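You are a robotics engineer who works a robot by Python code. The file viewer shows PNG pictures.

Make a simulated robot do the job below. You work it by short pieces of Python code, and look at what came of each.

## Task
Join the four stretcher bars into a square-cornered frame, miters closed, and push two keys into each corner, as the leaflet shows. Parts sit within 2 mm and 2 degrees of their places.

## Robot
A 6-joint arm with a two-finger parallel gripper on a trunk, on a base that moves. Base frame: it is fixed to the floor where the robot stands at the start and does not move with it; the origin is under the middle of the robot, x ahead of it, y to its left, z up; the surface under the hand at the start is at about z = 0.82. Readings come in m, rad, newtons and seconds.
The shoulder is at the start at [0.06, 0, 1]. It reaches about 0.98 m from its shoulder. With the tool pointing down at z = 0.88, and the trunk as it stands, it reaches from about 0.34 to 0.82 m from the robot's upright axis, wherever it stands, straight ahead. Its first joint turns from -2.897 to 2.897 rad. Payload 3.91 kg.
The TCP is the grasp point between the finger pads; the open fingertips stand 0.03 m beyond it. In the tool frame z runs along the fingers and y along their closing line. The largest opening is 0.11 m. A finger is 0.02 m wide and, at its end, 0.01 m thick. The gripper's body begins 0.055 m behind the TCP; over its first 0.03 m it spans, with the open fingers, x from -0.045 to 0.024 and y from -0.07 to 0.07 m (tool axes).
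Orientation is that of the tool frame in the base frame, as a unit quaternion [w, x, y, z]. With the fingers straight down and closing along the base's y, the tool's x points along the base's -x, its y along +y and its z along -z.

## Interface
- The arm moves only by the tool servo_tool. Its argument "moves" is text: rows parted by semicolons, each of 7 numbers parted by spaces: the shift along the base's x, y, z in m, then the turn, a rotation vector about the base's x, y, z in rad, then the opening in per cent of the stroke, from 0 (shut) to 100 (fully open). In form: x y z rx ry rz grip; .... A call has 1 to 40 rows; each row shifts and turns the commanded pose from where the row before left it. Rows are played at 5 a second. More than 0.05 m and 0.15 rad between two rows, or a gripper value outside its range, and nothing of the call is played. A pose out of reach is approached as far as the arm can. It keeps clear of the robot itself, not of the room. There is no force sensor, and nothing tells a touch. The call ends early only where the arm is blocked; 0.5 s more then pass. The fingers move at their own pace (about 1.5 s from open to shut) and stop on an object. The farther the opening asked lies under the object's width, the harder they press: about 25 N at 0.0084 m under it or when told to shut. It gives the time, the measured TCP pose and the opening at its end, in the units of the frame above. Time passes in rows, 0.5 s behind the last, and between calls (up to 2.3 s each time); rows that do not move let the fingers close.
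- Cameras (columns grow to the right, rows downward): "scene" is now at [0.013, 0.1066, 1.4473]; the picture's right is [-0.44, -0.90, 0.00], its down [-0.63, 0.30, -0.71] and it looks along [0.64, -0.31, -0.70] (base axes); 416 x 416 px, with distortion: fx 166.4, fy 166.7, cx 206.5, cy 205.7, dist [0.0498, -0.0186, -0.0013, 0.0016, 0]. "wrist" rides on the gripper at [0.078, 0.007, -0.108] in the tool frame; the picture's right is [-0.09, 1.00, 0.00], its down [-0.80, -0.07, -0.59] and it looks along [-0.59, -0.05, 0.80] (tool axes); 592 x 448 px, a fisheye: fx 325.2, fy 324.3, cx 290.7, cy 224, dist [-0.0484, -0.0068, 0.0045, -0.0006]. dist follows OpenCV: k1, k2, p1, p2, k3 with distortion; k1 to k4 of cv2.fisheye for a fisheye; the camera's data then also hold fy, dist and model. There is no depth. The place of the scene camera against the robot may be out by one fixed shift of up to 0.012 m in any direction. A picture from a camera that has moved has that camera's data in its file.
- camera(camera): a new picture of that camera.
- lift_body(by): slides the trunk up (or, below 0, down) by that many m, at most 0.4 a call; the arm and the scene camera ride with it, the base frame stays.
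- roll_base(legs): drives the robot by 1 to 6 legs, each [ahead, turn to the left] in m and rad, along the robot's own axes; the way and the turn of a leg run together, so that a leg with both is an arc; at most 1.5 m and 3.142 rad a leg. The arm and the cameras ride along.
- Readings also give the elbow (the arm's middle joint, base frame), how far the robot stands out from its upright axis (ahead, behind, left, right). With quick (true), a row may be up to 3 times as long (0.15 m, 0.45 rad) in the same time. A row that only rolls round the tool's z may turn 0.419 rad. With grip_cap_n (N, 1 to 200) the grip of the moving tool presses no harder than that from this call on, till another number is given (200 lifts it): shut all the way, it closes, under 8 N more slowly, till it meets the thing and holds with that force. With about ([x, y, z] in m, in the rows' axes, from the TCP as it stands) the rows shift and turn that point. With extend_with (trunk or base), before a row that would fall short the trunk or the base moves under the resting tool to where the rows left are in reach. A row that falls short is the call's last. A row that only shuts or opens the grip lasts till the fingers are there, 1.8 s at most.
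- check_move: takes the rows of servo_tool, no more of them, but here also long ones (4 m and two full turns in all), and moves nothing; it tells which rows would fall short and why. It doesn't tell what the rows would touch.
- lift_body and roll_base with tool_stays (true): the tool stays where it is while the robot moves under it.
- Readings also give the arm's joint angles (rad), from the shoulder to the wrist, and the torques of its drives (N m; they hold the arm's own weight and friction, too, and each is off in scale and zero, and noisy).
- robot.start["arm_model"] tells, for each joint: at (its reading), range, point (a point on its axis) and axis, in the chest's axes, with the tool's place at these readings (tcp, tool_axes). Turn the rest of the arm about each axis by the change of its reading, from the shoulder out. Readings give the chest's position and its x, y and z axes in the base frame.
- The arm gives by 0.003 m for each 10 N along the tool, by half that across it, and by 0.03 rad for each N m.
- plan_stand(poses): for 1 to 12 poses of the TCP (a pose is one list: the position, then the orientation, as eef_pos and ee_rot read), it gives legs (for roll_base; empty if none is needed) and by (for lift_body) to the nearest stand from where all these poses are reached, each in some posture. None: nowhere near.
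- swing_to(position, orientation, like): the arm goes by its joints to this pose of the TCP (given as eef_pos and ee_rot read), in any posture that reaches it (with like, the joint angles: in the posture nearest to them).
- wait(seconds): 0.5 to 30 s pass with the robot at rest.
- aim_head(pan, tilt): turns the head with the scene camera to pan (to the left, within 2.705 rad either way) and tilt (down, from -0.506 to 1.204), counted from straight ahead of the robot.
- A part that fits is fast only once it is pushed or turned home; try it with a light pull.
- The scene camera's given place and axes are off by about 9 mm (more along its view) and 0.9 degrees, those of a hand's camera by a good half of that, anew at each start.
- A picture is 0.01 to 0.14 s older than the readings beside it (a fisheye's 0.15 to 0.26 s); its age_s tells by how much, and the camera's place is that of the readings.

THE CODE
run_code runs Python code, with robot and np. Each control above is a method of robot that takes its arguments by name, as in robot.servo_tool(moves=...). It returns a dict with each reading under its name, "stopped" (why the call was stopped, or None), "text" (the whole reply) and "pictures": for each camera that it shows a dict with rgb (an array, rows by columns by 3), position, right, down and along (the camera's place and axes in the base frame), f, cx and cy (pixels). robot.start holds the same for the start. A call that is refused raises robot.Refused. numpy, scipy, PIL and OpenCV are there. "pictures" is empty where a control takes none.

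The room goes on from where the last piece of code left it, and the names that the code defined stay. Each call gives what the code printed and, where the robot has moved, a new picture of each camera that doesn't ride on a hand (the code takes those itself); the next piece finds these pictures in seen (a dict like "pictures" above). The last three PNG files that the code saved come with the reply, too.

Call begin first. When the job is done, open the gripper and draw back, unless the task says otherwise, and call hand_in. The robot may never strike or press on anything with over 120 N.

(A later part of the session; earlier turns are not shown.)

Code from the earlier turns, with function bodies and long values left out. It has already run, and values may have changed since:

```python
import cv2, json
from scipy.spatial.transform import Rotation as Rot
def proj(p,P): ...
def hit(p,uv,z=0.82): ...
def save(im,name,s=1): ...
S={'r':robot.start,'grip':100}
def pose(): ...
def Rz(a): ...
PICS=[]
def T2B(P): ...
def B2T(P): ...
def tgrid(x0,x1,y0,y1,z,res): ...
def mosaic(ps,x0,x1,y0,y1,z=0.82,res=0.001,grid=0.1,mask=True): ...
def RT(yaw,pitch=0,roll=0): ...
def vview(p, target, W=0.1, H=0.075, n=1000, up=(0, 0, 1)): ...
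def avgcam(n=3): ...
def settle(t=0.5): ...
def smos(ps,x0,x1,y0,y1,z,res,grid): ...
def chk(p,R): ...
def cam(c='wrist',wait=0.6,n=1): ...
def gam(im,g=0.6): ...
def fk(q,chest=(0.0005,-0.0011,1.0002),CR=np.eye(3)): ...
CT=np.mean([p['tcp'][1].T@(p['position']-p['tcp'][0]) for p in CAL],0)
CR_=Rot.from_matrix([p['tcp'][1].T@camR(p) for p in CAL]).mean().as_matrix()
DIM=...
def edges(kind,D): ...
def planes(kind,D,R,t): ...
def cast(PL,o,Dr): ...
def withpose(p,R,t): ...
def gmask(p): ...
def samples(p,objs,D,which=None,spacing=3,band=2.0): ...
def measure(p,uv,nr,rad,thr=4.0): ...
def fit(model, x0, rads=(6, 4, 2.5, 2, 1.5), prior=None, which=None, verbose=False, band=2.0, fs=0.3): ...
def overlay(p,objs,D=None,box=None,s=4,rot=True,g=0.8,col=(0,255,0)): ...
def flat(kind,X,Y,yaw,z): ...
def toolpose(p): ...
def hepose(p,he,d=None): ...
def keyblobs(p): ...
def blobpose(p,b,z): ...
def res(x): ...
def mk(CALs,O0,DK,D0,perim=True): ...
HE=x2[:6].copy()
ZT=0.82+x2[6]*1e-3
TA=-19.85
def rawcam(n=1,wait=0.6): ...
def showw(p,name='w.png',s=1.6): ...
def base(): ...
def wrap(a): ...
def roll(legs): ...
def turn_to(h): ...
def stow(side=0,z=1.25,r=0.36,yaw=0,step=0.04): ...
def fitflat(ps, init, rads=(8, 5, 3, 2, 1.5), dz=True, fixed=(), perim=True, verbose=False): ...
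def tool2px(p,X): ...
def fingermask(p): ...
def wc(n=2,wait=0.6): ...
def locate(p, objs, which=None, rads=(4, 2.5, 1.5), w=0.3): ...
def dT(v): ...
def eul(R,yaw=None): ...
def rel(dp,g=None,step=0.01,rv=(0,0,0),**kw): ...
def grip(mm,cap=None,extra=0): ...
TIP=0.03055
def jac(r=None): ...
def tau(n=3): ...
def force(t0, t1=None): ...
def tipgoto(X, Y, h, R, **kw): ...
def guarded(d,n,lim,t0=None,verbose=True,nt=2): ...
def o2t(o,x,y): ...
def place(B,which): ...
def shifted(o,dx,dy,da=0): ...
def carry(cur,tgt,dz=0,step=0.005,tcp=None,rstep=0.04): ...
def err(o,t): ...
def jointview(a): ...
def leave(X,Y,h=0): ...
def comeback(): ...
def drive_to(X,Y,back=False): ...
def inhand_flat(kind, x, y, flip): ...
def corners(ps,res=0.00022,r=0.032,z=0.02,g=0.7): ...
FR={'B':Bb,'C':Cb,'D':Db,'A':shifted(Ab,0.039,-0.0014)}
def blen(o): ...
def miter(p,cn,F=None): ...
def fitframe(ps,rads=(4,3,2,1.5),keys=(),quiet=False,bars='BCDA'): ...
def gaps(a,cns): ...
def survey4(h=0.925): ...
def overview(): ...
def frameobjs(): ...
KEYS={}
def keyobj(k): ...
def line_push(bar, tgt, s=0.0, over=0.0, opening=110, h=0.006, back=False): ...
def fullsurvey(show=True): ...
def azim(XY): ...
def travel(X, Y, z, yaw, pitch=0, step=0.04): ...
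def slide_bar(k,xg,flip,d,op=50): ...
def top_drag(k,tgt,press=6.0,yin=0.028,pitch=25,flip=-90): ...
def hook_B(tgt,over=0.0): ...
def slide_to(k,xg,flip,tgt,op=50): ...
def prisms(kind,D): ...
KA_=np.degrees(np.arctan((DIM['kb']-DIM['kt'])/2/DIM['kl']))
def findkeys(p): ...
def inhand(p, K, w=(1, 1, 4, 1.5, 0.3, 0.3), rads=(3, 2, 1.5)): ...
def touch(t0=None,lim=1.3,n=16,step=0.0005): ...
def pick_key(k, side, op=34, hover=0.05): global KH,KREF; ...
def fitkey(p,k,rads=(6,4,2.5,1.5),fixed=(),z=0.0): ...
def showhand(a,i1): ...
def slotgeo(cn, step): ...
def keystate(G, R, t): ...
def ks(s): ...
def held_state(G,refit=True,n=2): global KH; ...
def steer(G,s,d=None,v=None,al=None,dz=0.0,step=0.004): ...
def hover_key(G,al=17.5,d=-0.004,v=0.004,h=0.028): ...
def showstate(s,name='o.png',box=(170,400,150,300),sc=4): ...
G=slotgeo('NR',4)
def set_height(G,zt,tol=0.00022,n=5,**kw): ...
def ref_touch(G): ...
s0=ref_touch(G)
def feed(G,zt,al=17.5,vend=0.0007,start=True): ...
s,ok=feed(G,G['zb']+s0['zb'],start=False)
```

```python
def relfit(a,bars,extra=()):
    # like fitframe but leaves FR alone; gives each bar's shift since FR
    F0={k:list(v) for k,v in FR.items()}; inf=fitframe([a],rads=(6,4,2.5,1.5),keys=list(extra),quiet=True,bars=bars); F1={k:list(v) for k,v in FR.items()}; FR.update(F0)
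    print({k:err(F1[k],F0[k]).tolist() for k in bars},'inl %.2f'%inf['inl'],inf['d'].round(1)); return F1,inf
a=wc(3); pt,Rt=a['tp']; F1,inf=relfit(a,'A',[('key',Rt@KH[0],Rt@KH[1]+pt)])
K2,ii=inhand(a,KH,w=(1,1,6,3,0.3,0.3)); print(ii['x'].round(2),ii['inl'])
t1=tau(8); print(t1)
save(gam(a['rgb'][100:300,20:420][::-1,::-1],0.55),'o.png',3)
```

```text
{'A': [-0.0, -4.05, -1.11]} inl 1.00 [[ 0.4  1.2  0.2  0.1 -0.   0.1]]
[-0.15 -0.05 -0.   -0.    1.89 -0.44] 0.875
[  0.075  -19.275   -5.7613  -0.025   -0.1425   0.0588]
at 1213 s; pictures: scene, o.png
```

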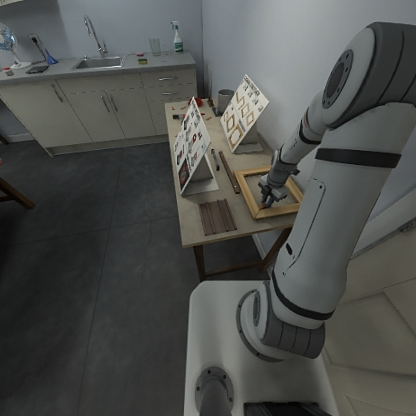

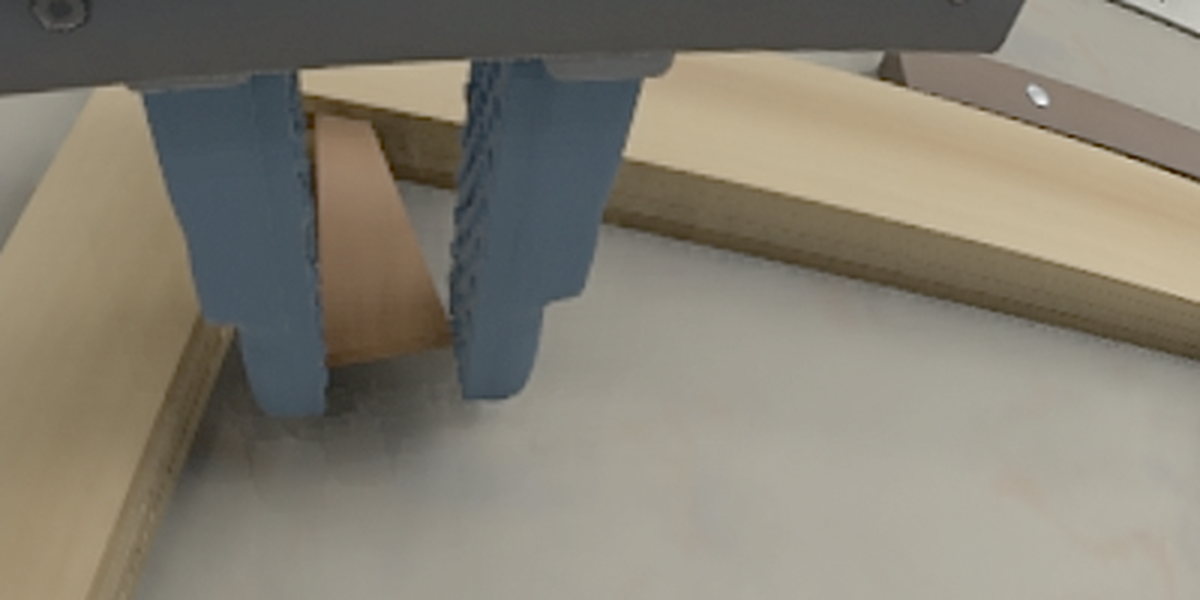

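```python
def state2(G,n=3,upd=True):
    # slot bar free, guide bar and the rest fixed
    global KH
    a=wc(n); pt,Rt=a['tp']; F0={k:list(v) for k,v in FR.items()}; P=G['P']; o=FR[P]; kk=[keyobj(k) for k in KEYS.values()]
    def cur(x): return [o[0],*o2t(o,0,x[6]*1e-3).tolist(),o[3]+x[7]]
    def tp(x): return pt+x[:3]*1e-3,Rot.from_rotvec(x[3:6]*1e-3).as_matrix()@Rt
    def model(x):
        p_,R_=tp(x); return [hepose(a,HE,x[:6])],[flat(*(cur(x) if k==P else FR[k]),ZT) for k in 'BCDA']+kk+([('key',R_@KH[0],R_@KH[1]+p_)] if KH is not None else []),DIM
    x,inf=fit(model,np.zeros(8),rads=(5,3,2,1.3),prior=lambda x:x*np.array([2,2,.6,.3,.3,.3,.3,.8]),which=range(4))
    if upd: FR[P]=cur(x)
    G.update(slotgeo(G['cn'],G['step'])); p_,R_=tp(x); s=keystate(G,R_@KH[0],R_@KH[1]+p_); s.update(a=a,inf=inf,pt=p_,Rt=R_,ii=None,moved=x[6:]); return s
G.update(cn='NR',step=4); A_before=list(FR['A']); FR['A']=F1['A']
s=state2(G); print(ks(s),s['moved'].round(2),s['inf']['inl'],B2T(s['pt']))
rel([*(-G['u']*0.002),0],step=0.001); s=state2(G); print(ks(s),s['moved'].round(2),s['inf']['inl'],B2T(s['pt'])); print(force(t1,tau(6)).round(2))
showstate(s,box=(230,350,210,290),sc=8)
```

```text
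d 5.06 v 2.38 al 17.69 ztip 10.56 zbutt 10.26 [-0.08  0.01] 0.9979959919839679 [ 0.7157 -0.5667  0.8603]
d 3.89 v 1.89 al 17.69 ztip 10.83 zbutt 10.54 [0.06 0.07] 1.0 [ 0.7171 -0.5672  0.8606]
[ 0.11 -0.19 -0.04]
at 1218 s; pictures: scene, o.png
```

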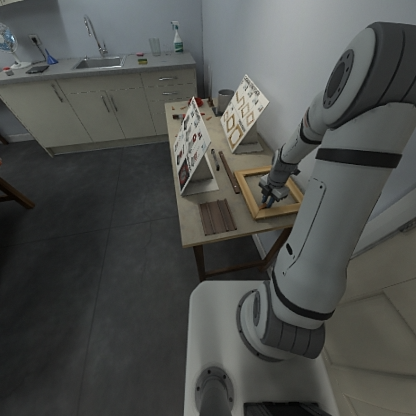

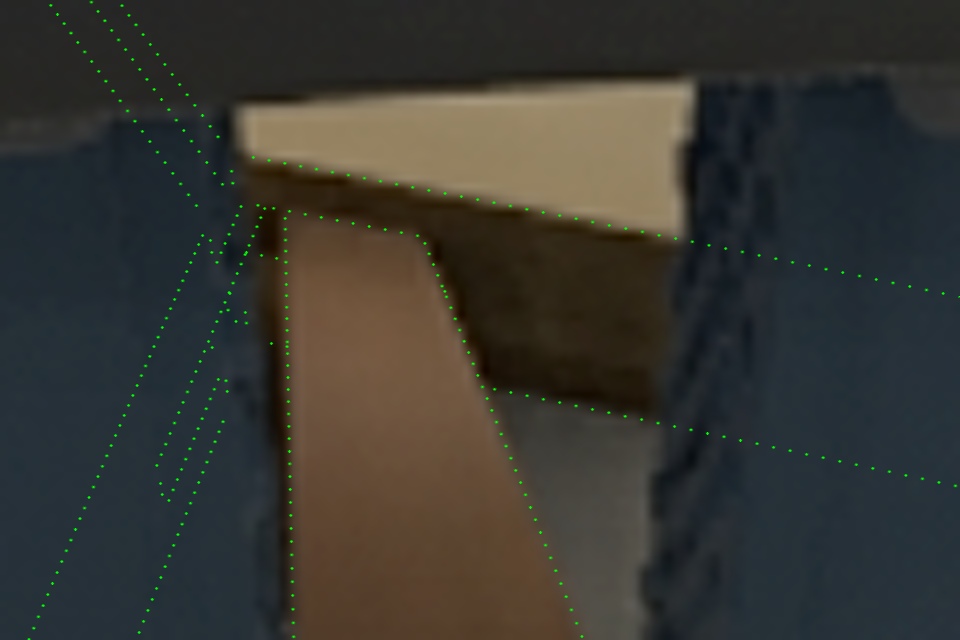

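```python
def fit2(G,a,o,K):
    pt,Rt=a['tp']; P=G['P']; kk=[keyobj(k) for k in KEYS.values()]
    def cur(x): return [o[0],*o2t(o,0,x[6]*1e-3).tolist(),o[3]+x[7]]
    def tp(x): return pt+x[:3]*1e-3,Rot.from_rotvec(x[3:6]*1e-3).as_matrix()@Rt
    def model(x):
        p_,R_=tp(x); return [hepose(a,HE,x[:6])],[flat(*(cur(x) if k==P else FR[k]),ZT) for k in 'BCDA']+kk+([('key',R_@K[0],R_@K[1]+p_)] if K is not None else []),DIM
    x,inf=fit(model,np.zeros(8),rads=(5,3,2,1.3),prior=lambda x:x*np.array([2,2,.6,.3,.3,.3,.3,.8]),which=range(4))
    return cur(x),tp(x),inf
A_now=list(FR['A']); o=A_before
for a in PICS[-16:]:
    o,(p_,R_),inf=fit2(G,a,o,KH); FR['A']=o; G2=slotgeo('NR',4); s=keystate(G2,R_@KH[0],R_@KH[1]+p_)
    print(a['id'],ks(s),'A',err(o,A_before)[1:],'tcpX %.1f'%(B2T(p_)[0]*1e3),'read %.1f'%(B2T(a['tp'][0])[0]*1e3),'inl %.2f'%inf['inl'],eul(R_).round(2))
FR['A']=A_now
```

```text
188 d -3.84 v 4.25 al 17.14 ztip 0.14 zbutt -0.16 A [ 0.01 -0.08] tcpX 731.1 read 731.0 inl 1.00 [   0.03   -0.04 -161.63]
189 d -3.63 v 4.00 al 17.17 ztip 9.22 zbutt 8.90 A [-0.47 -0.04] tcpX 730.4 read 730.4 inl 0.99 [   0.01   -0.06 -161.6 ]
190 d -3.60 v 3.98 al 17.17 ztip 9.22 zbutt 8.91 A [-0.47 -0.03] tcpX 730.4 read 730.4 inl 1.00 [  -0.     -0.05 -161.61]
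191 d -2.70 v 3.00 al 17.70 ztip 10.92 zbutt 10.65 A [-0.5  -0.24] tcpX 728.8 read 728.8 inl 1.00 [   0.03   -0.   -161.07]
192 d -2.71 v 3.06 al 17.69 ztip 9.55 zbutt 9.25 A [-0.98 -0.27] tcpX 728.3 read 728.3 inl 1.00 [   0.04   -0.04 -161.08]
193 d -2.78 v 3.22 al 17.71 ztip 10.45 zbutt 10.20 A [ 0.37 -0.24] tcpX 729.7 read 729.8 inl 1.00 [   0.03    0.02 -161.07]
194 d -1.55 v 3.04 al 17.69 ztip 10.70 zbutt 10.44 A [-1.07 -0.48] tcpX 726.6 read 726.6 inl 1.00 [   0.02   -0.   -161.08]
195 d 1.11 v 2.99 al 17.68 ztip 10.30 zbutt 10.00 A [-1.05 -0.52] tcpX 723.9 read 723.9 inl 1.00 [   0.04   -0.03 -161.1 ]
196 d 1.83 v 3.64 al 17.68 ztip 10.77 zbutt 10.48 A [-2.1  -0.72] tcpX 721.7 read 721.7 inl 1.00 [   0.02   -0.02 -161.09]
197 d 1.82 v 3.64 al 17.68 ztip 10.78 zbutt 10.49 A [-2.12 -0.72] tcpX 721.7 read 721.7 inl 1.00 [   0.02   -0.02 -161.09]
198 d 4.18 v 2.21 al 17.70 ztip 10.60 zbutt 10.34 A [-1.16 -0.72] tcpX 720.3 read 720.3 inl 1.00 [   0.03    0.   -161.07]
199 d 4.34 v 2.64 al 17.69 ztip 10.52 zbutt 10.24 A [-2.4  -0.76] tcpX 718.8 read 718.8 inl 1.00 [  -0.     -0.02 -161.09]
200 d 5.12 v 2.32 al 17.70 ztip 10.53 zbutt 10.23 A [-4.02 -1.09] tcpX 715.8 read 715.7 inl 1.00 [  -0.04   -0.04 -161.08]
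201 d 5.09 v 2.34 al 17.70 ztip 10.55 zbutt 10.25 A [-4.08 -1.1 ] tcpX 715.8 read 715.8 inl 1.00 [  -0.04   -0.04 -161.08]
202 d 5.06 v 2.38 al 17.69 ztip 10.56 zbutt 10.26 A [-4.12 -1.1 ] tcpX 715.7 read 715.7 inl 1.00 [  -0.04   -0.04 -161.08]
203 d 3.89 v 1.89 al 17.69 ztip 10.83 zbutt 10.54 A [-4.06 -1.03] tcpX 717.1 read 717.1 inl 1.00 [  -0.04   -0.03 -161.09]
at 1218 s; pictures: none, as the robot has not moved
```

```python
def posed(a,p_,R_): return withpose(a,R_@Rot.from_rotvec(HE[3:]*1e-3).as_matrix()@CR_,p_+R_@(CT+HE[:3]*1e-3))
def pin(q,z=0.016):
    uv=proj(q,T2B([0.619,-0.432,ZT+z])); u,v=uv.round().astype(int); w_=q['rgb'][v-8:v+9,u-8:u+9].astype(float)[...,2]
    m=np.clip(w_-(np.median(w_)+w_.max())/2,0,None); yy_,xx_=np.mgrid[-8:9,-8:9]; c=(u+(m*xx_).sum()/m.sum(),v+(m*yy_).sum()/m.sum())
    return B2T(hit(q,[c],ZT+z))[0]
o=A_before
for a in PICS[185:204]:
    o,(p_,R_),inf=fit2(G,a,o,KH); pn=pin(posed(a,p_,R_)); dx=0.619-pn[0]
    FR['A']=o; s=keystate(slotgeo('NR',4),R_@KH[0],R_@KH[1]+p_)
    print(a['id'],'d %.1f v %.1f z %.1f'%(s['d']*1e3,s['v']*1e3,s['zt']*1e3),'tcpX %.1f'%((B2T(p_)[0]+dx)*1e3),'A at slot %.2f left %.2f'%((o2t(o,0.108,0)[0]+dx)*1e3,(o2t(o,-0.13,0)[0]+dx)*1e3),'pinY %.1f'%(pn[1]*1e3))
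FR['A']=A_now
```

```text
185 d -4.0 v 4.9 z 26.8 tcpX 729.8 A at slot 637.91 left 637.78 pinY -431.8
186 d -4.0 v 4.9 z 26.9 tcpX 729.8 A at slot 637.96 left 637.84 pinY -431.7
187 d -3.8 v 4.0 z 2.7 tcpX 729.4 A at slot 637.78 left 637.83 pinY -432.2
188 d -3.8 v 4.3 z 0.1 tcpX 729.1 A at slot 637.40 left 637.44 pinY -432.1
189 d -3.6 v 4.0 z 9.2 tcpX 728.9 A at slot 637.46 left 637.33 pinY -432.1
190 d -3.6 v 4.0 z 9.2 tcpX 729.0 A at slot 637.52 left 637.35 pinY -432.1
191 d -2.7 v 3.0 z 10.9 tcpX 726.2 A at slot 635.99 left 636.69 pinY -432.2
192 d -2.7 v 3.1 z 9.6 tcpX 726.8 A at slot 636.52 left 637.32 pinY -432.4
193 d -2.8 v 3.2 z 10.4 tcpX 726.6 A at slot 636.27 left 636.96 pinY -432.2
194 d -1.6 v 3.0 z 10.7 tcpX 724.4 A at slot 635.31 left 637.00 pinY -432.1
195 d 1.1 v 3.0 z 10.3 tcpX 721.8 A at slot 635.42 left 637.26 pinY -432.2
196 d 1.8 v 3.6 z 10.8 tcpX 719.8 A at slot 634.11 left 636.79 pinY -431.9
197 d 1.8 v 3.6 z 10.8 tcpX 719.8 A at slot 634.15 left 636.82 pinY -431.9
198 d 4.2 v 2.2 z 10.6 tcpX 717.5 A at slot 634.19 left 636.87 pinY -432.1
199 d 4.3 v 2.6 z 10.5 tcpX 717.0 A at slot 633.81 left 636.67 pinY -432.2
200 d 5.1 v 2.3 z 10.5 tcpX 714.1 A at slot 631.73 left 635.97 pinY -431.9
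201 d 5.1 v 2.3 z 10.6 tcpX 714.3 A at slot 631.89 left 636.14 pinY -432.0
202 d 5.1 v 2.4 z 10.6 tcpX 714.2 A at slot 631.74 left 636.00 pinY -431.9
203 d 3.9 v 1.9 z 10.8 tcpX 715.7 A at slot 632.16 left 636.14 pinY -431.9
at 1218 s; pictures: none, as the robot has not moved
```

```python
def probe(G,dp,step=0.001,quick=True,rv=(0,0,0)):
    r=rel(dp,step=step,rv=rv); e=None
    if quick:
        e=robot.camera(camera='wrist')['pictures']['wrist']; e['tcp']=pose(); e['open']=r['opening']; e=hepose(e,HE); e['mask']=fingermask(e)
    a=wc(2); out=[]
    for q in ([e] if quick else [])+[a]:
        o,(p_,R_),inf=fit2(G,q,FR[G['P']],KH); pn=pin(posed(q,p_,R_)); dx=0.619-pn[0]; FR[G['P']]=o; G.update(slotgeo(G['cn'],G['step'])); s=keystate(G,R_@KH[0],R_@KH[1]+p_)
        out.append('d %.1f v %.1f z %.1f X %.1f A %.2f'%(s['d']*1e3,s['v']*1e3,s['zt']*1e3,(B2T(p_)[0]+dx)*1e3,(o2t(o,0.108,0)[0]+dx)*1e3))
    print(' | '.join(out),'age',e['age_s'] if quick else ''); s.update(a=a,pt=p_,Rt=R_); return s
for i in range(5): s=probe(G,[0.002,0.0003,-0.0001])
```

```text
d 2.3 v 2.7 z 10.5 X 717.4 A 632.17 | d 1.5 v 2.3 z 10.4 X 718.2 A 632.27 age 0.2
d 0.7 v 2.4 z 11.2 X 719.1 A 632.20 | d 0.6 v 2.2 z 10.9 X 719.9 A 633.02 age 0.197
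d -1.0 v 3.1 z 11.4 X 721.9 A 633.30 | d -0.9 v 3.8 z 10.6 X 722.6 A 634.11 age 0.227
d -1.9 v 3.6 z 10.5 X 723.2 A 633.74 | d -2.5 v 3.6 z 10.4 X 723.8 A 633.77 age 0.208
d -4.3 v 4.5 z 10.4 X 725.4 A 633.58 | d -5.2 v 4.4 z 11.2 X 726.5 A 633.75 age 0.222
at 1225 s; pictures: scene
```

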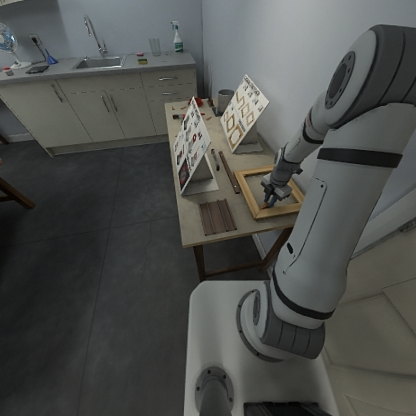

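```python
rel([0.002,0.02,-0.0006],step=0.004); s=probe(G,[0,0,0],quick=False); a0=FR['A'][3]
for i in range(7):
    s=probe(G,[-0.0013,0,0.0006*(-1)**i],step=0.004,quick=False,rv=(0,0,np.radians(0.3*(-1)**i))); print('   A yaw change %.2f'%(FR['A'][3]-a0))
    if abs(FR['A'][3]-a0)>0.15: break
```

```text
d -6.5 v 23.7 z 10.1 X 720.5 A 626.41 age 
d -5.4 v 23.9 z 10.8 X 720.6 A 627.64 age 
   A yaw change 0.06
d -4.1 v 23.9 z 10.2 X 719.6 A 627.87 age 
   A yaw change 0.04
d -3.1 v 24.2 z 11.0 X 719.9 A 629.16 age 
   A yaw change 0.04
d -3.3 v 24.2 z 10.6 X 721.7 A 630.77 age 
   A yaw change -0.32
at 1232 s; pictures: scene
```

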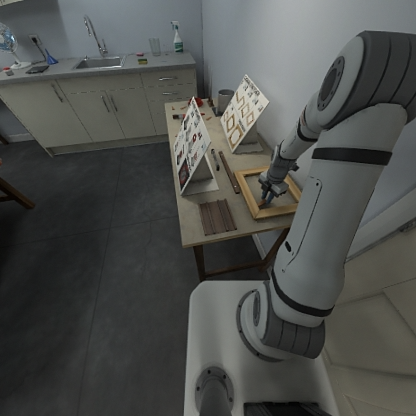

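```python
a0=FR['A'][3]
for i in range(4):
    s=probe(G,[-0.0006,0,0],step=0.0001,quick=False); print('   A yaw change %.2f'%(FR['A'][3]-a0))
    if abs(FR['A'][3]-a0)>0.25: break
a=wc(4); K2,ii=inhand(a,KH,w=(1,1,6,3,0.3,0.3)); print(ii['x'].round(2),ii['inl'])
q=posed(s['a'],s['pt'],s['Rt'])
save(np.hstack([overlay(q,frameobjs()+[('key',s['Rt']@KH[0],s['Rt']@KH[1]+s['pt'])],box=(235,305,225,290),s=9,g=0.55),cv2.resize(gam(a['rgb'][225:290,235:305],0.55),None,fx=9,fy=9,interpolation=cv2.INTER_CUBIC)[::-1,::-1]]),'o.png')
```

```text
d -3.4 v 23.5 z 10.3 X 721.1 A 630.08 age 
   A yaw change -0.28
[-0.1  -0.01 -0.   -0.   -0.05  0.  ] 1.0
at 1235 s; pictures: scene, o.png
```

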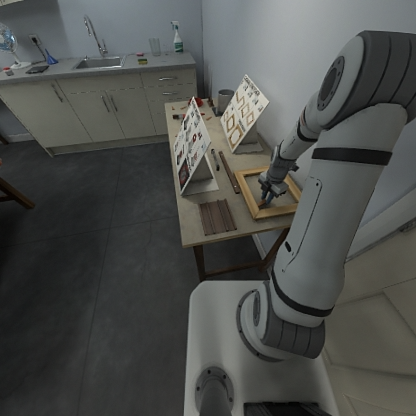

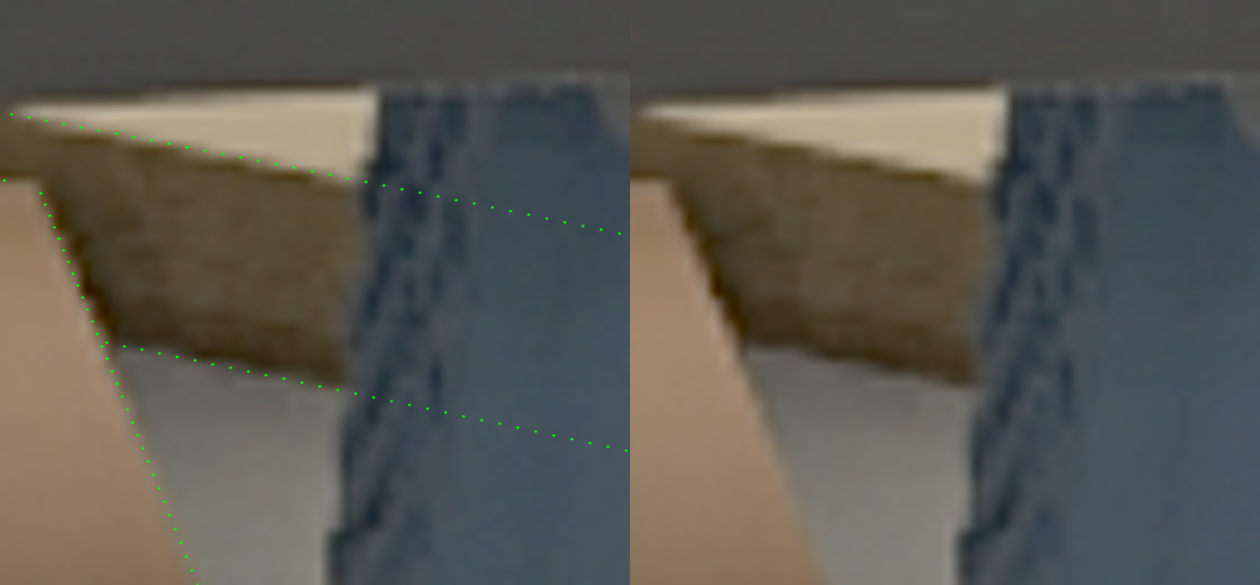

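```python
src10=r'''
def geo(cn,step): G=slotgeo(cn,step); G.update(cn=cn,step=step); return G
def state(G,refit=False,n=2):
    global KH
    a=wc(n); ii=None
    if refit: KH,ii=inhand(a,KH,w=(1,1,6,3,0.3,0.3))
    y0=FR[G['P']]; o,(p_,R_),inf=fit2(G,a,y0,KH); FR[G['P']]=o; G.update(slotgeo(G['cn'],G['step']))
    s=keystate(G,R_@KH[0],R_@KH[1]+p_); s.update(a=a,inf=inf,pt=p_,Rt=R_,ii=ii,df=s['uv'][4,0],Pyaw=o[3]); return s
def ks(s): return 'dfar %.1f v %.1f al %.1f z %.2f/%.2f Pyaw %.2f'%(s['uv'][4,0]*1e3,s['v']*1e3,s['al'],s['zt']*1e3,s['zb']*1e3,s.get('Pyaw',0))
def feed(G,zt,al=15.5,vend=0.0007,start=True):
    th=np.radians(al+KA_); lead=DIM['kt']*np.sin(th)
    def dend(): return (G['mouth']-0.0005-vend-DIM['kt']*np.cos(th))/np.tan(np.radians(al+2*KA_))
    vv=lambda df: vend+(dend()-df)*0.21
    s=state(G)
    if start:
        steer(G,s,d=-0.003-lead,v=vv(-0.003),al=al,dz=zt-s['zt']); s=state(G)
        steer(G,s,d=-0.0012-lead,v=vv(-0.0012),al=al,dz=(zt-s['zt'])*0.7,step=0.001)
        for i in range(6):
            s=state(G); e=zt-s['zt']
            if abs(e)<0.00025: break
            rel([*(G['u']*np.clip(-0.0012-s['df'],-1,1)*0.5),e*0.55])
    print('start',ks(s),'dend %.1f'%(dend()*1e3)); dc=s['df']; log=[]; y0=s['Pyaw']
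    for i in range(12):
        stp=min(0.003 if i==0 else 0.0025,dend()-max(s['df'],(dc+s['df'])/2)); dc+=stp; e=(zt if s['df']<0.001 else zt-0.00025)-s['zt']; ev=vv(s['df'])-s['v']
        rel([*(G['u']*stp+G['v']*(ev*0.5-stp*0.21)),e*0.5],step=0.0007)
        s=state(G); log.append('(%.1f v%.1f z%.2f P%.2f)'%(s['df']*1e3,s['v']*1e3,s['zt']*1e3,s['Pyaw']-y0))
        if abs(s['Pyaw']-y0)>0.45 or s['inf']['inl']<0.9: print(' '.join(log),'BLOCKED?',s['inf']['inl']); return s,False
        if s['df']>dend()-0.0007: break
    print(' '.join(log)); print('end',ks(s),'inl %.2f'%s['inf']['inl']); return s,True
'''
exec(src10)
rel([0.003,0,0]); G=geo('NR',4)
print(grip(0,cap=2.5,extra=5)); s=state(G,refit=True); print(ks(s),s['ii']['x'].round(2))
steer(G,s,d=-0.007,v=0.004,al=15.5); s=state(G,refit=True); print(ks(s),s['ii']['x'].round(2),G['mouth'])
```

```text
0.0204
dfar -3.4 v 23.9 al 17.9 z 9.77/9.28 Pyaw -91.15 [-0.11 -0.07 -0.   -0.   -0.13  0.21]
dfar -5.2 v 4.0 al 15.6 z 10.42/9.95 Pyaw -91.20 [-0.    0.    0.   -0.   -0.   -0.01] 0.012856587874341711
at 1240 s; pictures: scene
```

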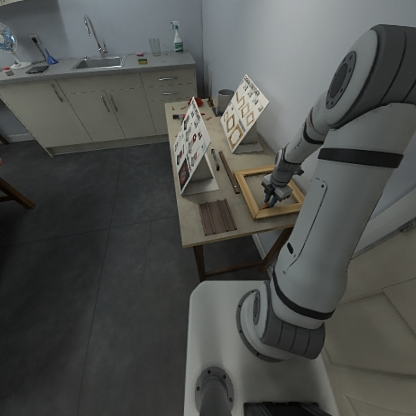

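```python
s,ok=feed(G,0.0103); showstate(s,box=(200,380,150,300),sc=3.5)
```

```text
start dfar -1.3 v 3.2 al 15.1 z 10.27/9.80 Pyaw -91.19 dend 8.2
(1.7 v2.0 z10.26 P0.08) (4.5 v0.9 z10.30 P0.01) (6.9 v1.6 z10.21 P-0.01) (8.2 v1.0 z10.69 P0.02)
end dfar 8.2 v 1.0 al 15.1 z 10.69/10.20 Pyaw -91.17 inl 0.99
at 1252 s; pictures: scene, o.png
```

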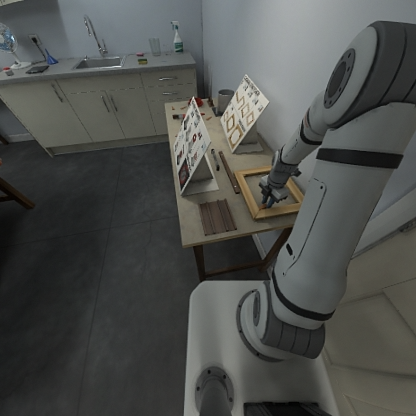

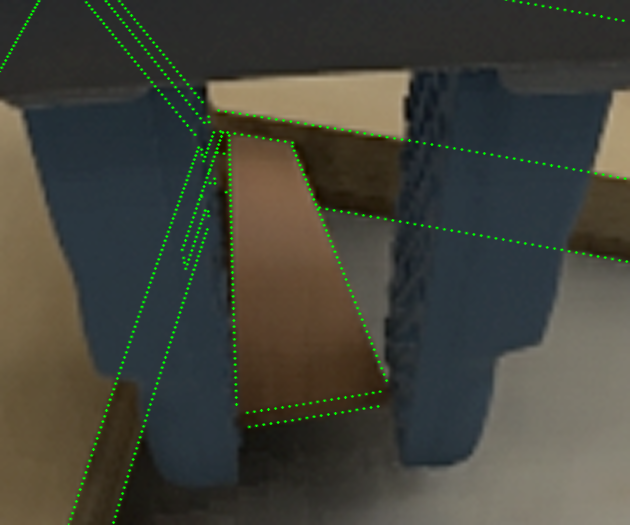

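```python
rel([*(G['u']*0.001-G['v']*0.0004),-0.0005],step=0.0005); s=state(G); print(ks(s))
rel([0,0,-0.0008],step=0.0004); s=state(G); print(ks(s))
print(grip(24.0,extra=2)); a=wc(); 
save(np.hstack([gam(p['rgb'][150:300,200:380][::-1,::-1]) for p in (s['a'],a)]),'o.png',3)
```

```text
dfar 9.3 v 0.5 al 15.1 z 10.20/9.72 Pyaw -91.17
dfar 9.2 v 0.6 al 15.0 z 9.14/8.60 Pyaw -91.21
0.0236
at 1256 s; pictures: scene, o.png
```

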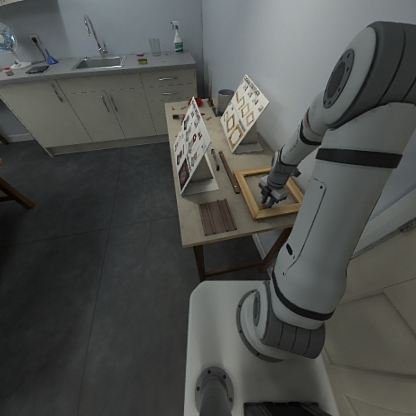

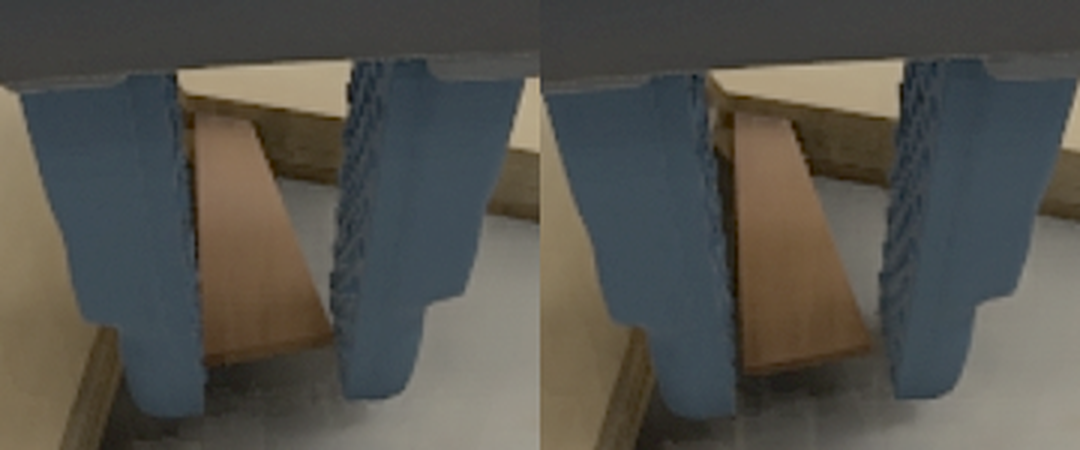

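```python
src11=r'''
def slotkey(G,d,v,al,phi):
    s=G['side']; yaw=G['ang']+s*(al+KA_); Rk=Rz(yaw); tip=G['c']+d*G['u']+v*G['v']
    t=np.r_[tip-Rk[:2,:2]@np.array([DIM['kl'],s*DIM['kt']/2]),0.0]; c=np.r_[G['c'],0.0]
    Rp=Rot.from_rotvec(np.cross(np.r_[G['u'],0],[0,0,1.])*np.radians(phi)).as_matrix()   # tip up, butt down
    t=c+Rp@(t-c)+[0,0,ZT+(DIM['z2'] if G['up'] else DIM['z1'])]
    return ('key',Rz(TA)@Rp@Rk,T2B(t))
def fitslot(G,a,k,freeP=True,rads=(6,4,2.5,1.5),phiw=0.25):
    # k=[d,v,al,phi]; solves the tool pose, the slot bar and the key
    P=G['P']; o=list(FR[P]); kk=[keyobj(q) for n_,q in KEYS.items() if n_!=(G['cn'],G['step'])]
    def cur(x): return [o[0],*o2t(o,0,x[6]*1e-3).tolist(),o[3]+x[7]]
    def model(x):
        FR[P]=cur(x); G2=slotgeo(G['cn'],G['step']); FR[P]=o
        return [hepose(a,HE,x[:6])],[flat(*(cur(x) if b==P else FR[b]),ZT) for b in 'BCDA']+[slotkey(G2,k[0]+x[8]*1e-3,k[1]+x[9]*1e-3,k[2]+x[10],k[3]+x[11])]+kk,DIM
    x,inf=fit(model,np.zeros(12),rads=rads,prior=lambda x:x*np.array([2,2,.6,.3,.3,.3,.5,1.0,.05,.2,.05,phiw]),which=range(5))
    inf['ps'],inf['objs'],_=model(x); FR[P]=cur(x); G.update(slotgeo(G['cn'],G['step']))
    m=inf['M'][0][0]==4; r=np.abs(inf['rl'][0][m]); inf['kn']=int(m.sum()); inf['kinl']=float((r<0.5).mean()) if m.any() else 0; inf['kmed']=float(np.median(r)) if m.any() else 9
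    pt,Rt=a['tp']; inf['pt']=pt+x[:3]*1e-3; inf['Rt']=Rot.from_rotvec(x[3:6]*1e-3).as_matrix()@Rt; inf['Pmove']=x[6:8]
    return [k[0]+x[8]*1e-3,k[1]+x[9]*1e-3,k[2]+x[10],k[3]+x[11]],inf
def droop(G,d,al):
    lead=d+DIM['kt']*np.sin(np.radians(al+KA_)); return float(min(np.degrees(0.0012/max(lead,0.004)),np.degrees((DIM['z2'] if G['up'] else DIM['z1'])/(0.056-d))))
def seekey(G,k,starts=((0,0),(0.0015,0),(-0.0015,0),(0,2),(0,-2),(0.003,0),(-0.003,0)),a=None):
    a=a or wc(3); best=None; o=list(FR[G['P']])
    for dd,da in starts:
        FR[G['P']]=list(o); k2,inf=fitslot(G,a,[k[0]+dd,k[1],k[2]+da,droop(G,k[0]+dd,k[2]+da)]); sc=inf['kinl']*min(1,inf['kn']/45)-inf['kmed']
        if best is None or sc>best[0]: best=(sc,k2,inf,list(FR[G['P']]))
        if inf['kinl']>0.93 and inf['kmed']<0.14 and inf['kn']>25: break
    _,k,inf,FR[G['P']]=best; G.update(slotgeo(G['cn'],G['step'])); KEYS[(G['cn'],G['step'])]=inf['objs'][4]
    s=keystate(G,*inf['objs'][4][1:]); inf['uv']=s['uv']; inf['zb']=s['zb']
    print('key d %.1f v %.1f al %.1f droop %.1f'%(k[0]*1e3,k[1]*1e3,k[2],k[3]),'butt near u %.1f v %.1f far v %.1f'%(s['uv'][1,0]*1e3,s['uv'][1,1]*1e3,s['uv'][5,1]*1e3),'| n',inf['kn'],'inl %.2f all %.2f'%(inf['kinl'],inf['inl']),'P',inf['Pmove'].round(2),'%.2f'%FR[G['P']][3])
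    return k,inf
def showslot(inf,name='o.png',s=3.5):
    p=inf['ps'][0]; _,R,t=inf['objs'][4]; c=proj(p,R@[0.02,0,0]+t); u,v=int(c[0]),int(c[1])
    save(overlay(p,inf['objs'],box=(max(0,u-120),min(592,u+120),max(0,v-70),min(448,v+70)),s=s),name)
def sideyaw(G): return wrap(np.degrees(np.arctan2(-G['v'][1],-G['v'][0])))
def tip_to(G,inf,u,v,h,step=0.004):
    # middle of the fingertips to (u,v,h) at this corner, from the pose solved in inf
    tip=B2T(inf['pt']+inf['Rt'][:,2]*TIP); q=G['c']+u*G['u']+v*G['v']; da=wrap(sideyaw(G)-eul(inf['Rt'])[2])
    rel([*(q-tip[:2]),ZT+h-tip[2]],step=step,rv=(0,0,np.radians(da))); inf['pt']=T2B([*q,ZT+h])-inf['Rt'][:,2]*TIP; inf['Rt']=Rz(da)@inf['Rt']
def tip_uv(G,inf):
    tip=B2T(inf['pt']+inf['Rt'][:,2]*TIP); return np.array([(tip[:2]-G['c'])@G['u'],(tip[:2]-G['c'])@G['v'],tip[2]-ZT])
'''
exec(src11)
k=[s['d'],s['v'],s['al'],7.5]
rel([*(G['v']*0.0003),0.006],step=0.002); rel([0,0,0.03],step=0.01); KH=None
k,inf=seekey(G,k)
q=G['c']-0.047*G['u']+0.052*G['v']; rel([0,0,0.03],step=0.015); grip(0,cap=10); travel(*q,0.92,sideyaw(G)); tipgoto(*q,0.03,RT(sideyaw(G)),step=0.015)
k,inf=seekey(G,k); print(S['r']['opening'],tip_uv(G,inf)); showslot(inf)
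```

```text
key d 7.3 v 0.7 al 15.3 droop 8.2 butt near u -46.7 v 15.6 far v 35.1 | n 45 inl 1.00 all 0.99 P [ 0.35 -0.06] -91.27
key d 5.4 v 0.5 al 16.2 droop 6.3 butt near u -48.6 v 16.3 far v 35.6 | n 14 inl 1.00 all 0.96 P [-0.36  0.24] -91.04
0.0001 [-0.0469  0.0523  0.0294]
at 1271 s; pictures: scene, o.png
```

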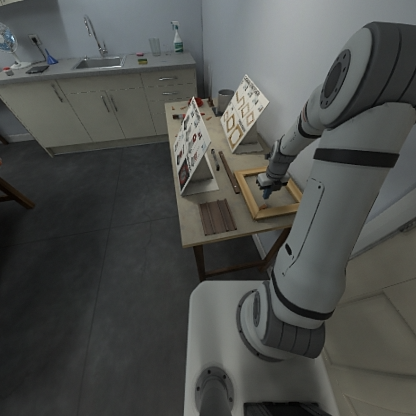

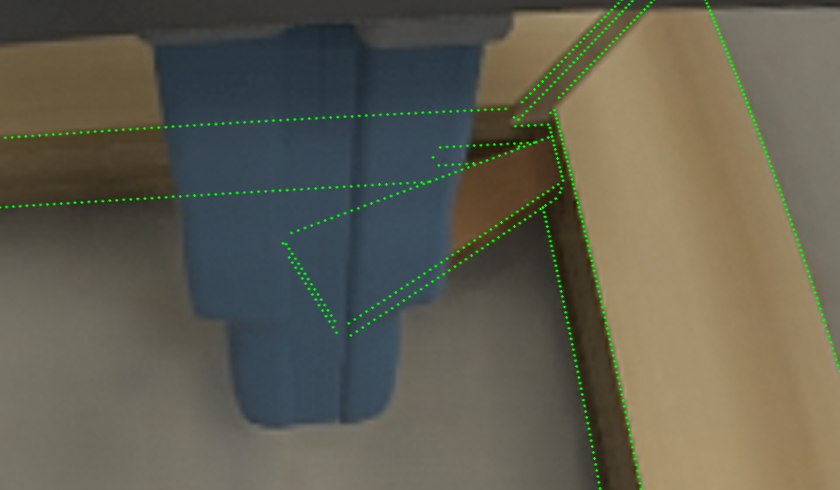

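```python
def tooloc(G):
    a=wc(2); o,(p_,R_),inf=fit2(G,a,FR[G['P']],None); FR[G['P']]=o; G.update(slotgeo(G['cn'],G['step'])); inf['pt']=p_; inf['Rt']=R_; inf['a']=a; return inf
def sweep(G,k):
    ub=k[0]-0.0564+0.004
    inf=tooloc(G); tip_to(G,inf,ub+0.002,0.051,0.005,step=0.008); inf=tooloc(G); tip_to(G,inf,ub+0.002,0.048,0.0018)
    tip_to(G,inf,ub+0.001,0.036,0.0018,step=0.0015); inf=tooloc(G); print('mid',(tip_uv(G,inf)*1e3).round(1))
    tip_to(G,inf,ub,0.0317,0.0018,step=0.0008); inf=tooloc(G); print('swept',(tip_uv(G,inf)*1e3).round(1))
    tip_to(G,inf,ub,0.036,0.0018,step=0.002); tip_to(G,inf,ub-0.022,0.036,0.0018,step=0.006); tip_to(G,inf,ub-0.022,0.0125,0.0018,step=0.006)
    return seekey(G,[k[0]+0.001,0.0005,0.5,8])
k,inf=sweep(G,[0.0062,0.0006,15.5,7]); print(tip_uv(G,inf)); showslot(inf)
```

```text
mid [-46.8  35.6   2.8]
swept [-48.2  31.1   0.9]
key d 8.2 v -0.2 al 1.1 droop 7.3 butt near u -47.9 v 0.9 far v 21.8 | n 84 inl 1.00 all 0.97 P [ 0.14 -0.17] -92.33
[-0.0687  0.0135  0.002 ]
at 1283 s; pictures: scene, o.png
```

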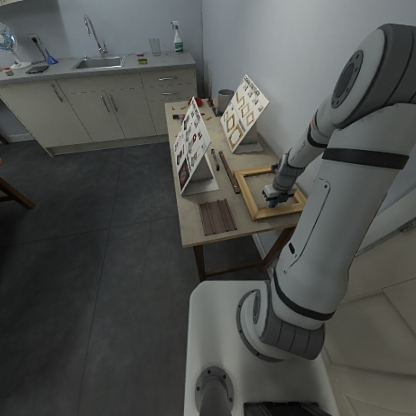

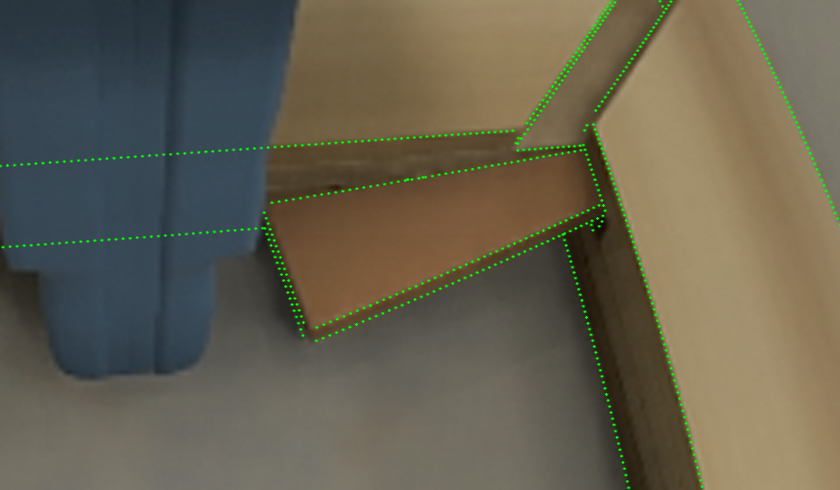

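```python
rel([*(G['v']*0.003),0.04],step=0.01)
def overview():
    ps=[]
    for X,Y,h,yw,pi in [(0.765,-0.485,1.04,0,-5),(0.77,-0.49,1.06,90,-8)]:
        travel(X,Y,h,yw,pi); grip(110,cap=200); ps.append(wc(3))
    return ps
def survey4(h=0.925):
    ps=[]
    for X,Y,yw,pi in [(0.69,-0.585,90,0),(0.69,-0.375,90,0),(0.83,-0.375,60,0),(0.83,-0.585,60,0)]:
        travel(X,Y,h,yw,pi); grip(110); ps.append(wc())
    return ps
po=overview(); inf=fitframe(po,rads=(6,4,2.5,1.5),keys=list(KEYS.values()))
save(mosaic(inf['ps'][1:],0.59,0.91,-0.67,-0.30,z=ZT+0.02,res=0.00055,grid=0.05,mask=False),'o.png')
```

```text
n 1162 med 0.11 inl 0.99 B [ 0.894  -0.481  89.9605] {'C': [1.03, 1.34, -0.08], 'D': [-5.15, -1.96, -0.02], 'A': [2.43, -6.85, -2.06]} gaps {'FL': 0.19, 'NL': 0.79, 'NR': 1.7, 'FR': 0.09} ax {'B': [0.5], 'C': [1.0, -0.4], 'D': [-5.4], 'A': [-0.5, 4.6]}
at 1293 s; pictures: scene, o.png
```

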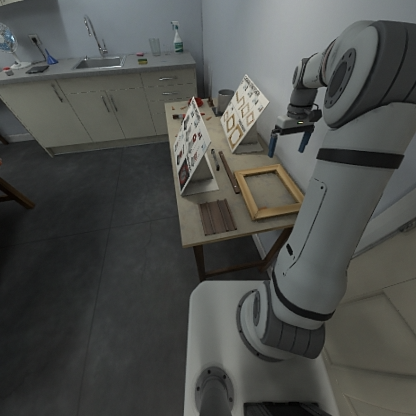

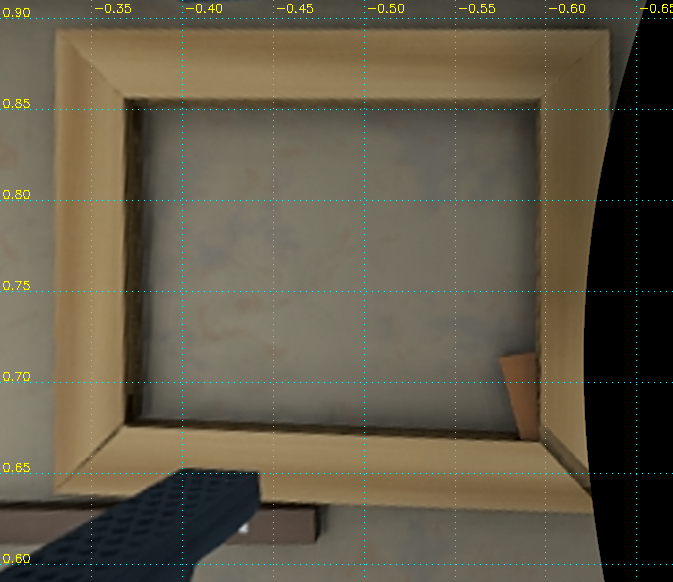

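```python
FR['D']=[FR['D'][0],place(FR['B'],'D')[1],FR['D'][2],FR['D'][3]]; FR['A']=['long',FR['A'][1],-0.4822,FR['A'][3]]
Fk={k_:list(v) for k_,v in FR.items()}; o=['long',0.6355,-0.482,-91.2]; Ks=dict(KEYS); KEYS.clear()
for a in PICS[-12:-2]:
    o,(p_,R_),inf=fit2(G,a,o,None); FR['A']=o; G2=slotgeo('NR',4); inf['pt']=p_; inf['Rt']=R_
    print(a['id'],'A at slot %.1f yaw %.2f'%(o2t(o,0.108,0)[0]*1e3,o[3]),'tip',(tip_uv(G2,inf)*1e3).round(1),'inl %.2f'%inf['inl'],'open',a['open'])
FR.update(Fk); KEYS.update(Ks)
save(np.hstack([gam(p['rgb'][150:300,150:350][::-1,::-1]) for p in PICS[-6:-3]]),'o.png',2.2)
```

```text
228 A at slot 632.8 yaw -91.13 tip [-44.3  25.1  10.1] inl 0.99 open 0.0204
229 A at slot 632.8 yaw -91.15 tip [-44.4  25.2   9. ] inl 0.99 open 0.0204
230 A at slot 632.8 yaw -91.21 tip [-44.4  25.8   8.7] inl 1.00 open 0.0236
231 A at slot 632.9 yaw -91.18 tip [-43.9  26.   45.1] inl 0.99 open 0.0236
232 A at slot 633.0 yaw -91.13 tip [-47.3  53.   29.6] inl 0.98 open 0.0001
233 A at slot 632.9 yaw -91.13 tip [-47.3  53.   29.6] inl 0.98 open 0.0001
234 A at slot 632.6 yaw -91.24 tip [-45.2  52.5   4.6] inl 1.00 open 0.0001
235 A at slot 630.2 yaw -91.70 tip [-47.   36.    2.9] inl 0.99 open 0.0001
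236 A at slot 628.7 yaw -92.17 tip [-48.4  31.5   1. ] inl 0.98 open 0.0001
237 A at slot 628.4 yaw -92.24 tip [-68.9  13.7   2.1] inl 0.96 open 0.0001
at 1293 s; pictures: o.png
```

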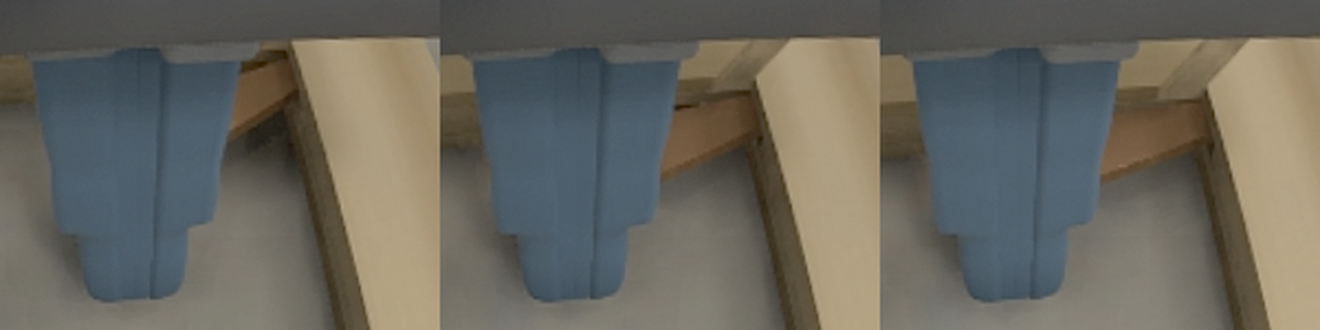

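```python
def reseat(G,k): G.update(slotgeo(G['cn'],G['step'])); KEYS[(G['cn'],G['step'])]=slotkey(G,*k)
k=[0.0082,0.0,1.1,7.3]; reseat(G,k)
tA=place(FR['B'],'A')
line_push('A',tA,s=0.064,over=-0.0010); FR['A']=shifted(tA,-0.0012,0); reseat(G,k)
ps,inf=fullsurvey()
```

```text
push A from -13.7 da 0.1 n 325 F [ 0.  -0.2  0.6]
n 3250 med 0.08 inl 0.99 B [ 0.8942 -0.4818 89.8794] {'C': [0.9, 0.18, -0.03], 'D': [0.02, -1.08, 0.03], 'A': [-0.09, -1.61, 0.06]} gaps {'FL': 0.17, 'NL': 0.51, 'NR': 1.72, 'FR': 0.14} ax {'B': [0.8, -0.7], 'C': [0.2, -0.3], 'D': [-0.1, 0.1], 'A': [-0.3, 0.1]}
at 1326 s; pictures: scene, o.png
```

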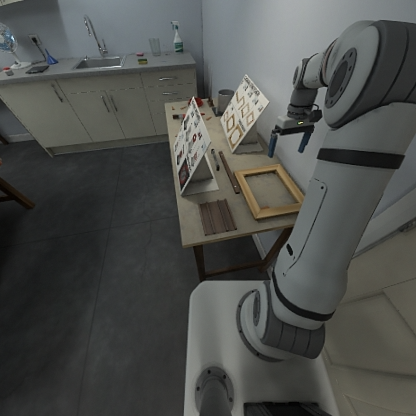

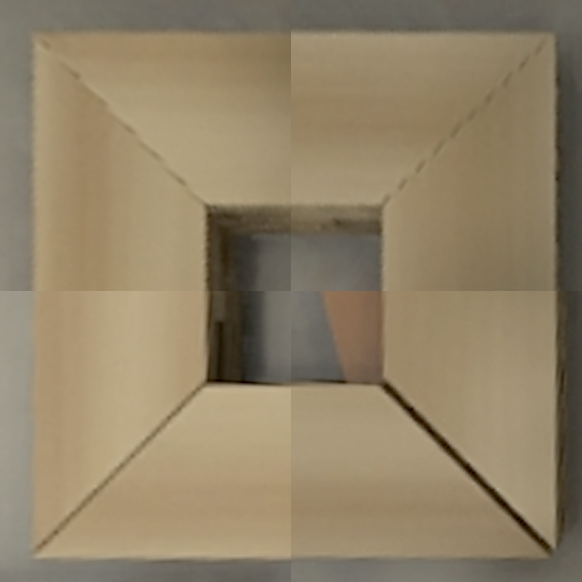

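```python
reseat(G,k); tA=place(FR['B'],'A'); tD=place(FR['B'],'D')
line_push('D',tD,s=-0.02,over=-0.0005); FR['D']=shifted(tD,0,-0.0004); reseat(G,k)
line_push('A',tA,s=0.019,over=-0.0005,opening=14); FR['A']=shifted(tA,-0.0006,0); reseat(G,k)
ps,inf=fullsurvey(show=False); reseat(G,k)
def to_push(G,k):
    q=G['c']+(k[0]-0.0564-0.020)*G['u']+0.0135*G['v']; grip(0,cap=10); travel(*q,0.92,sideyaw(G)); tipgoto(*q,0.028,RT(sideyaw(G)),step=0.015)
    inf=tooloc(G); tip_to(G,inf,k[0]-0.0564-0.020,0.0130,0.003,step=0.008); return seekey(G,k)
k,inf=to_push(G,k); print(tip_uv(G,inf),inf['zb'],G['mouth']); showslot(inf,s=3)
```

```text
push D from -3.61 da 0.11 n 207 F [0.2 0.3 0.2]
push A from -3.89 da -0.12 n 386 F [0.2 0.  0.1]
n 3239 med 0.08 inl 0.99 B [ 0.8946 -0.4816 89.9065] {'C': [1.1, 0.47, -0.07], 'D': [-0.22, -0.36, -0.11], 'A': [0.13, -1.32, 0.22]} gaps {'FL': 0.16, 'NL': 0.39, 'NR': 0.45, 'FR': 0.15} ax {'B': [0.6, -0.4], 'C': [0.3, -0.2], 'D': [-0.0, 0.0], 'A': [-0.1, 0.1]}
key d 5.6 v 0.3 al 3.8 droop 6.5 butt near u -50.4 v 4.0 far v 24.7 | n 93 inl 0.99 all 1.00 P [0.09 0.02] -89.96
[-0.068   0.0132  0.0028] 0.004243329414295727 0.01380072353303465
at 1385 s; pictures: scene, o.png
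```

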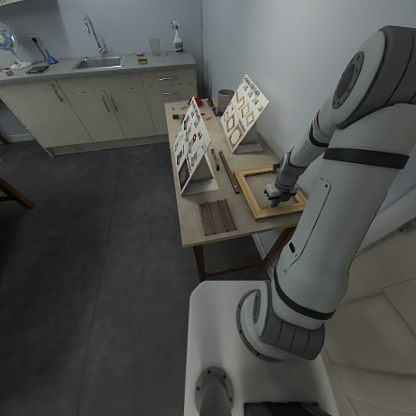

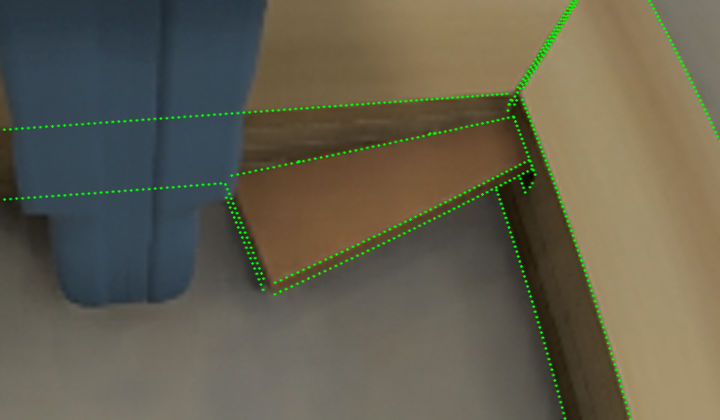

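```python
ub=inf['uv'][1,0]-0.010
tip_to(G,inf,ub-0.0008,0.015,0.0015,step=0.002)
tip_to(G,inf,ub+0.004,0.0135,0.0055,step=0.0008)
tip_to(G,inf,ub+0.008,0.012,0.0078,step=0.0008)
tip_to(G,inf,ub+0.003,0.012,0.0078,step=0.002)
k,inf=seekey(G,[k[0]+0.008,0.0003,1.5,4]); print(tip_uv(G,inf),inf['zb']); showslot(inf,s=3)
```

```text
key d 5.4 v 0.1 al 2.2 droop 3.5 butt near u -51.0 v 2.3 far v 23.1 | n 86 inl 1.00 all 1.00 P [-3.26 -1.13] -91.09
[-0.0629  0.0117  0.0067] 0.0067249066629914145
at 1391 s; pictures: scene, o.png
```

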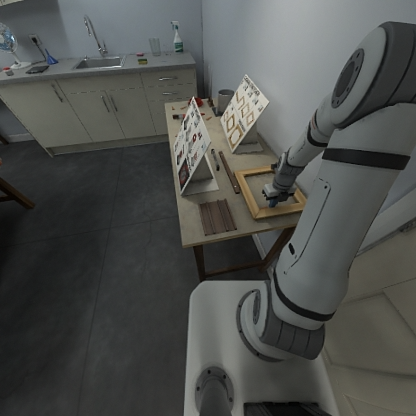

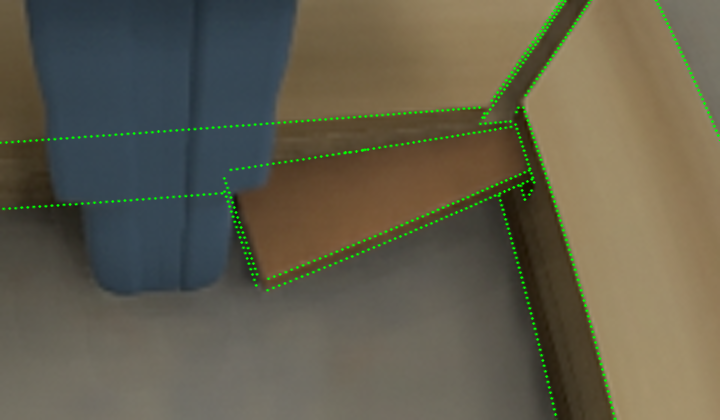

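```python
rel([*(-G['u']*0.003),0.035],step=0.01); grip(110,cap=200)
q=G['c']+0.000*G['u']+0.0135*G['v']; tipgoto(*q,0.035,RT(sideyaw(G)),step=0.015)
k,inf=seekey(G,k); a1=PICS[-1]; print(tip_uv(G,inf),inf['zb'])
tip_to(G,inf,0.0,0.013,0.0015,step=0.006); k,inf=seekey(G,k); print(tip_uv(G,inf),inf['zb'])
a=PICS[-1]; save(np.vstack([gam(p['rgb'][150:290,130:470][::-1,::-1]) for p in(a1,a)]),'o.png',3.2)
```

```text
key d 7.6 v -0.3 al 1.3 droop 5.7 butt near u -48.6 v 1.0 far v 21.9 | n 87 inl 0.99 all 0.99 P [ 0.19 -0.07] -91.16
[-0.0002  0.0137  0.0332] 0.00504566446000676
key d 7.4 v 0.1 al 0.5 droop 7.4 butt near u -48.7 v 0.5 far v 21.4 | n 107 inl 0.97 all 0.94 P [ 0.22 -0.06] -91.21
[0.0001 0.0127 0.0011] 0.0036079604751806382
at 1398 s; pictures: scene, o.png
```

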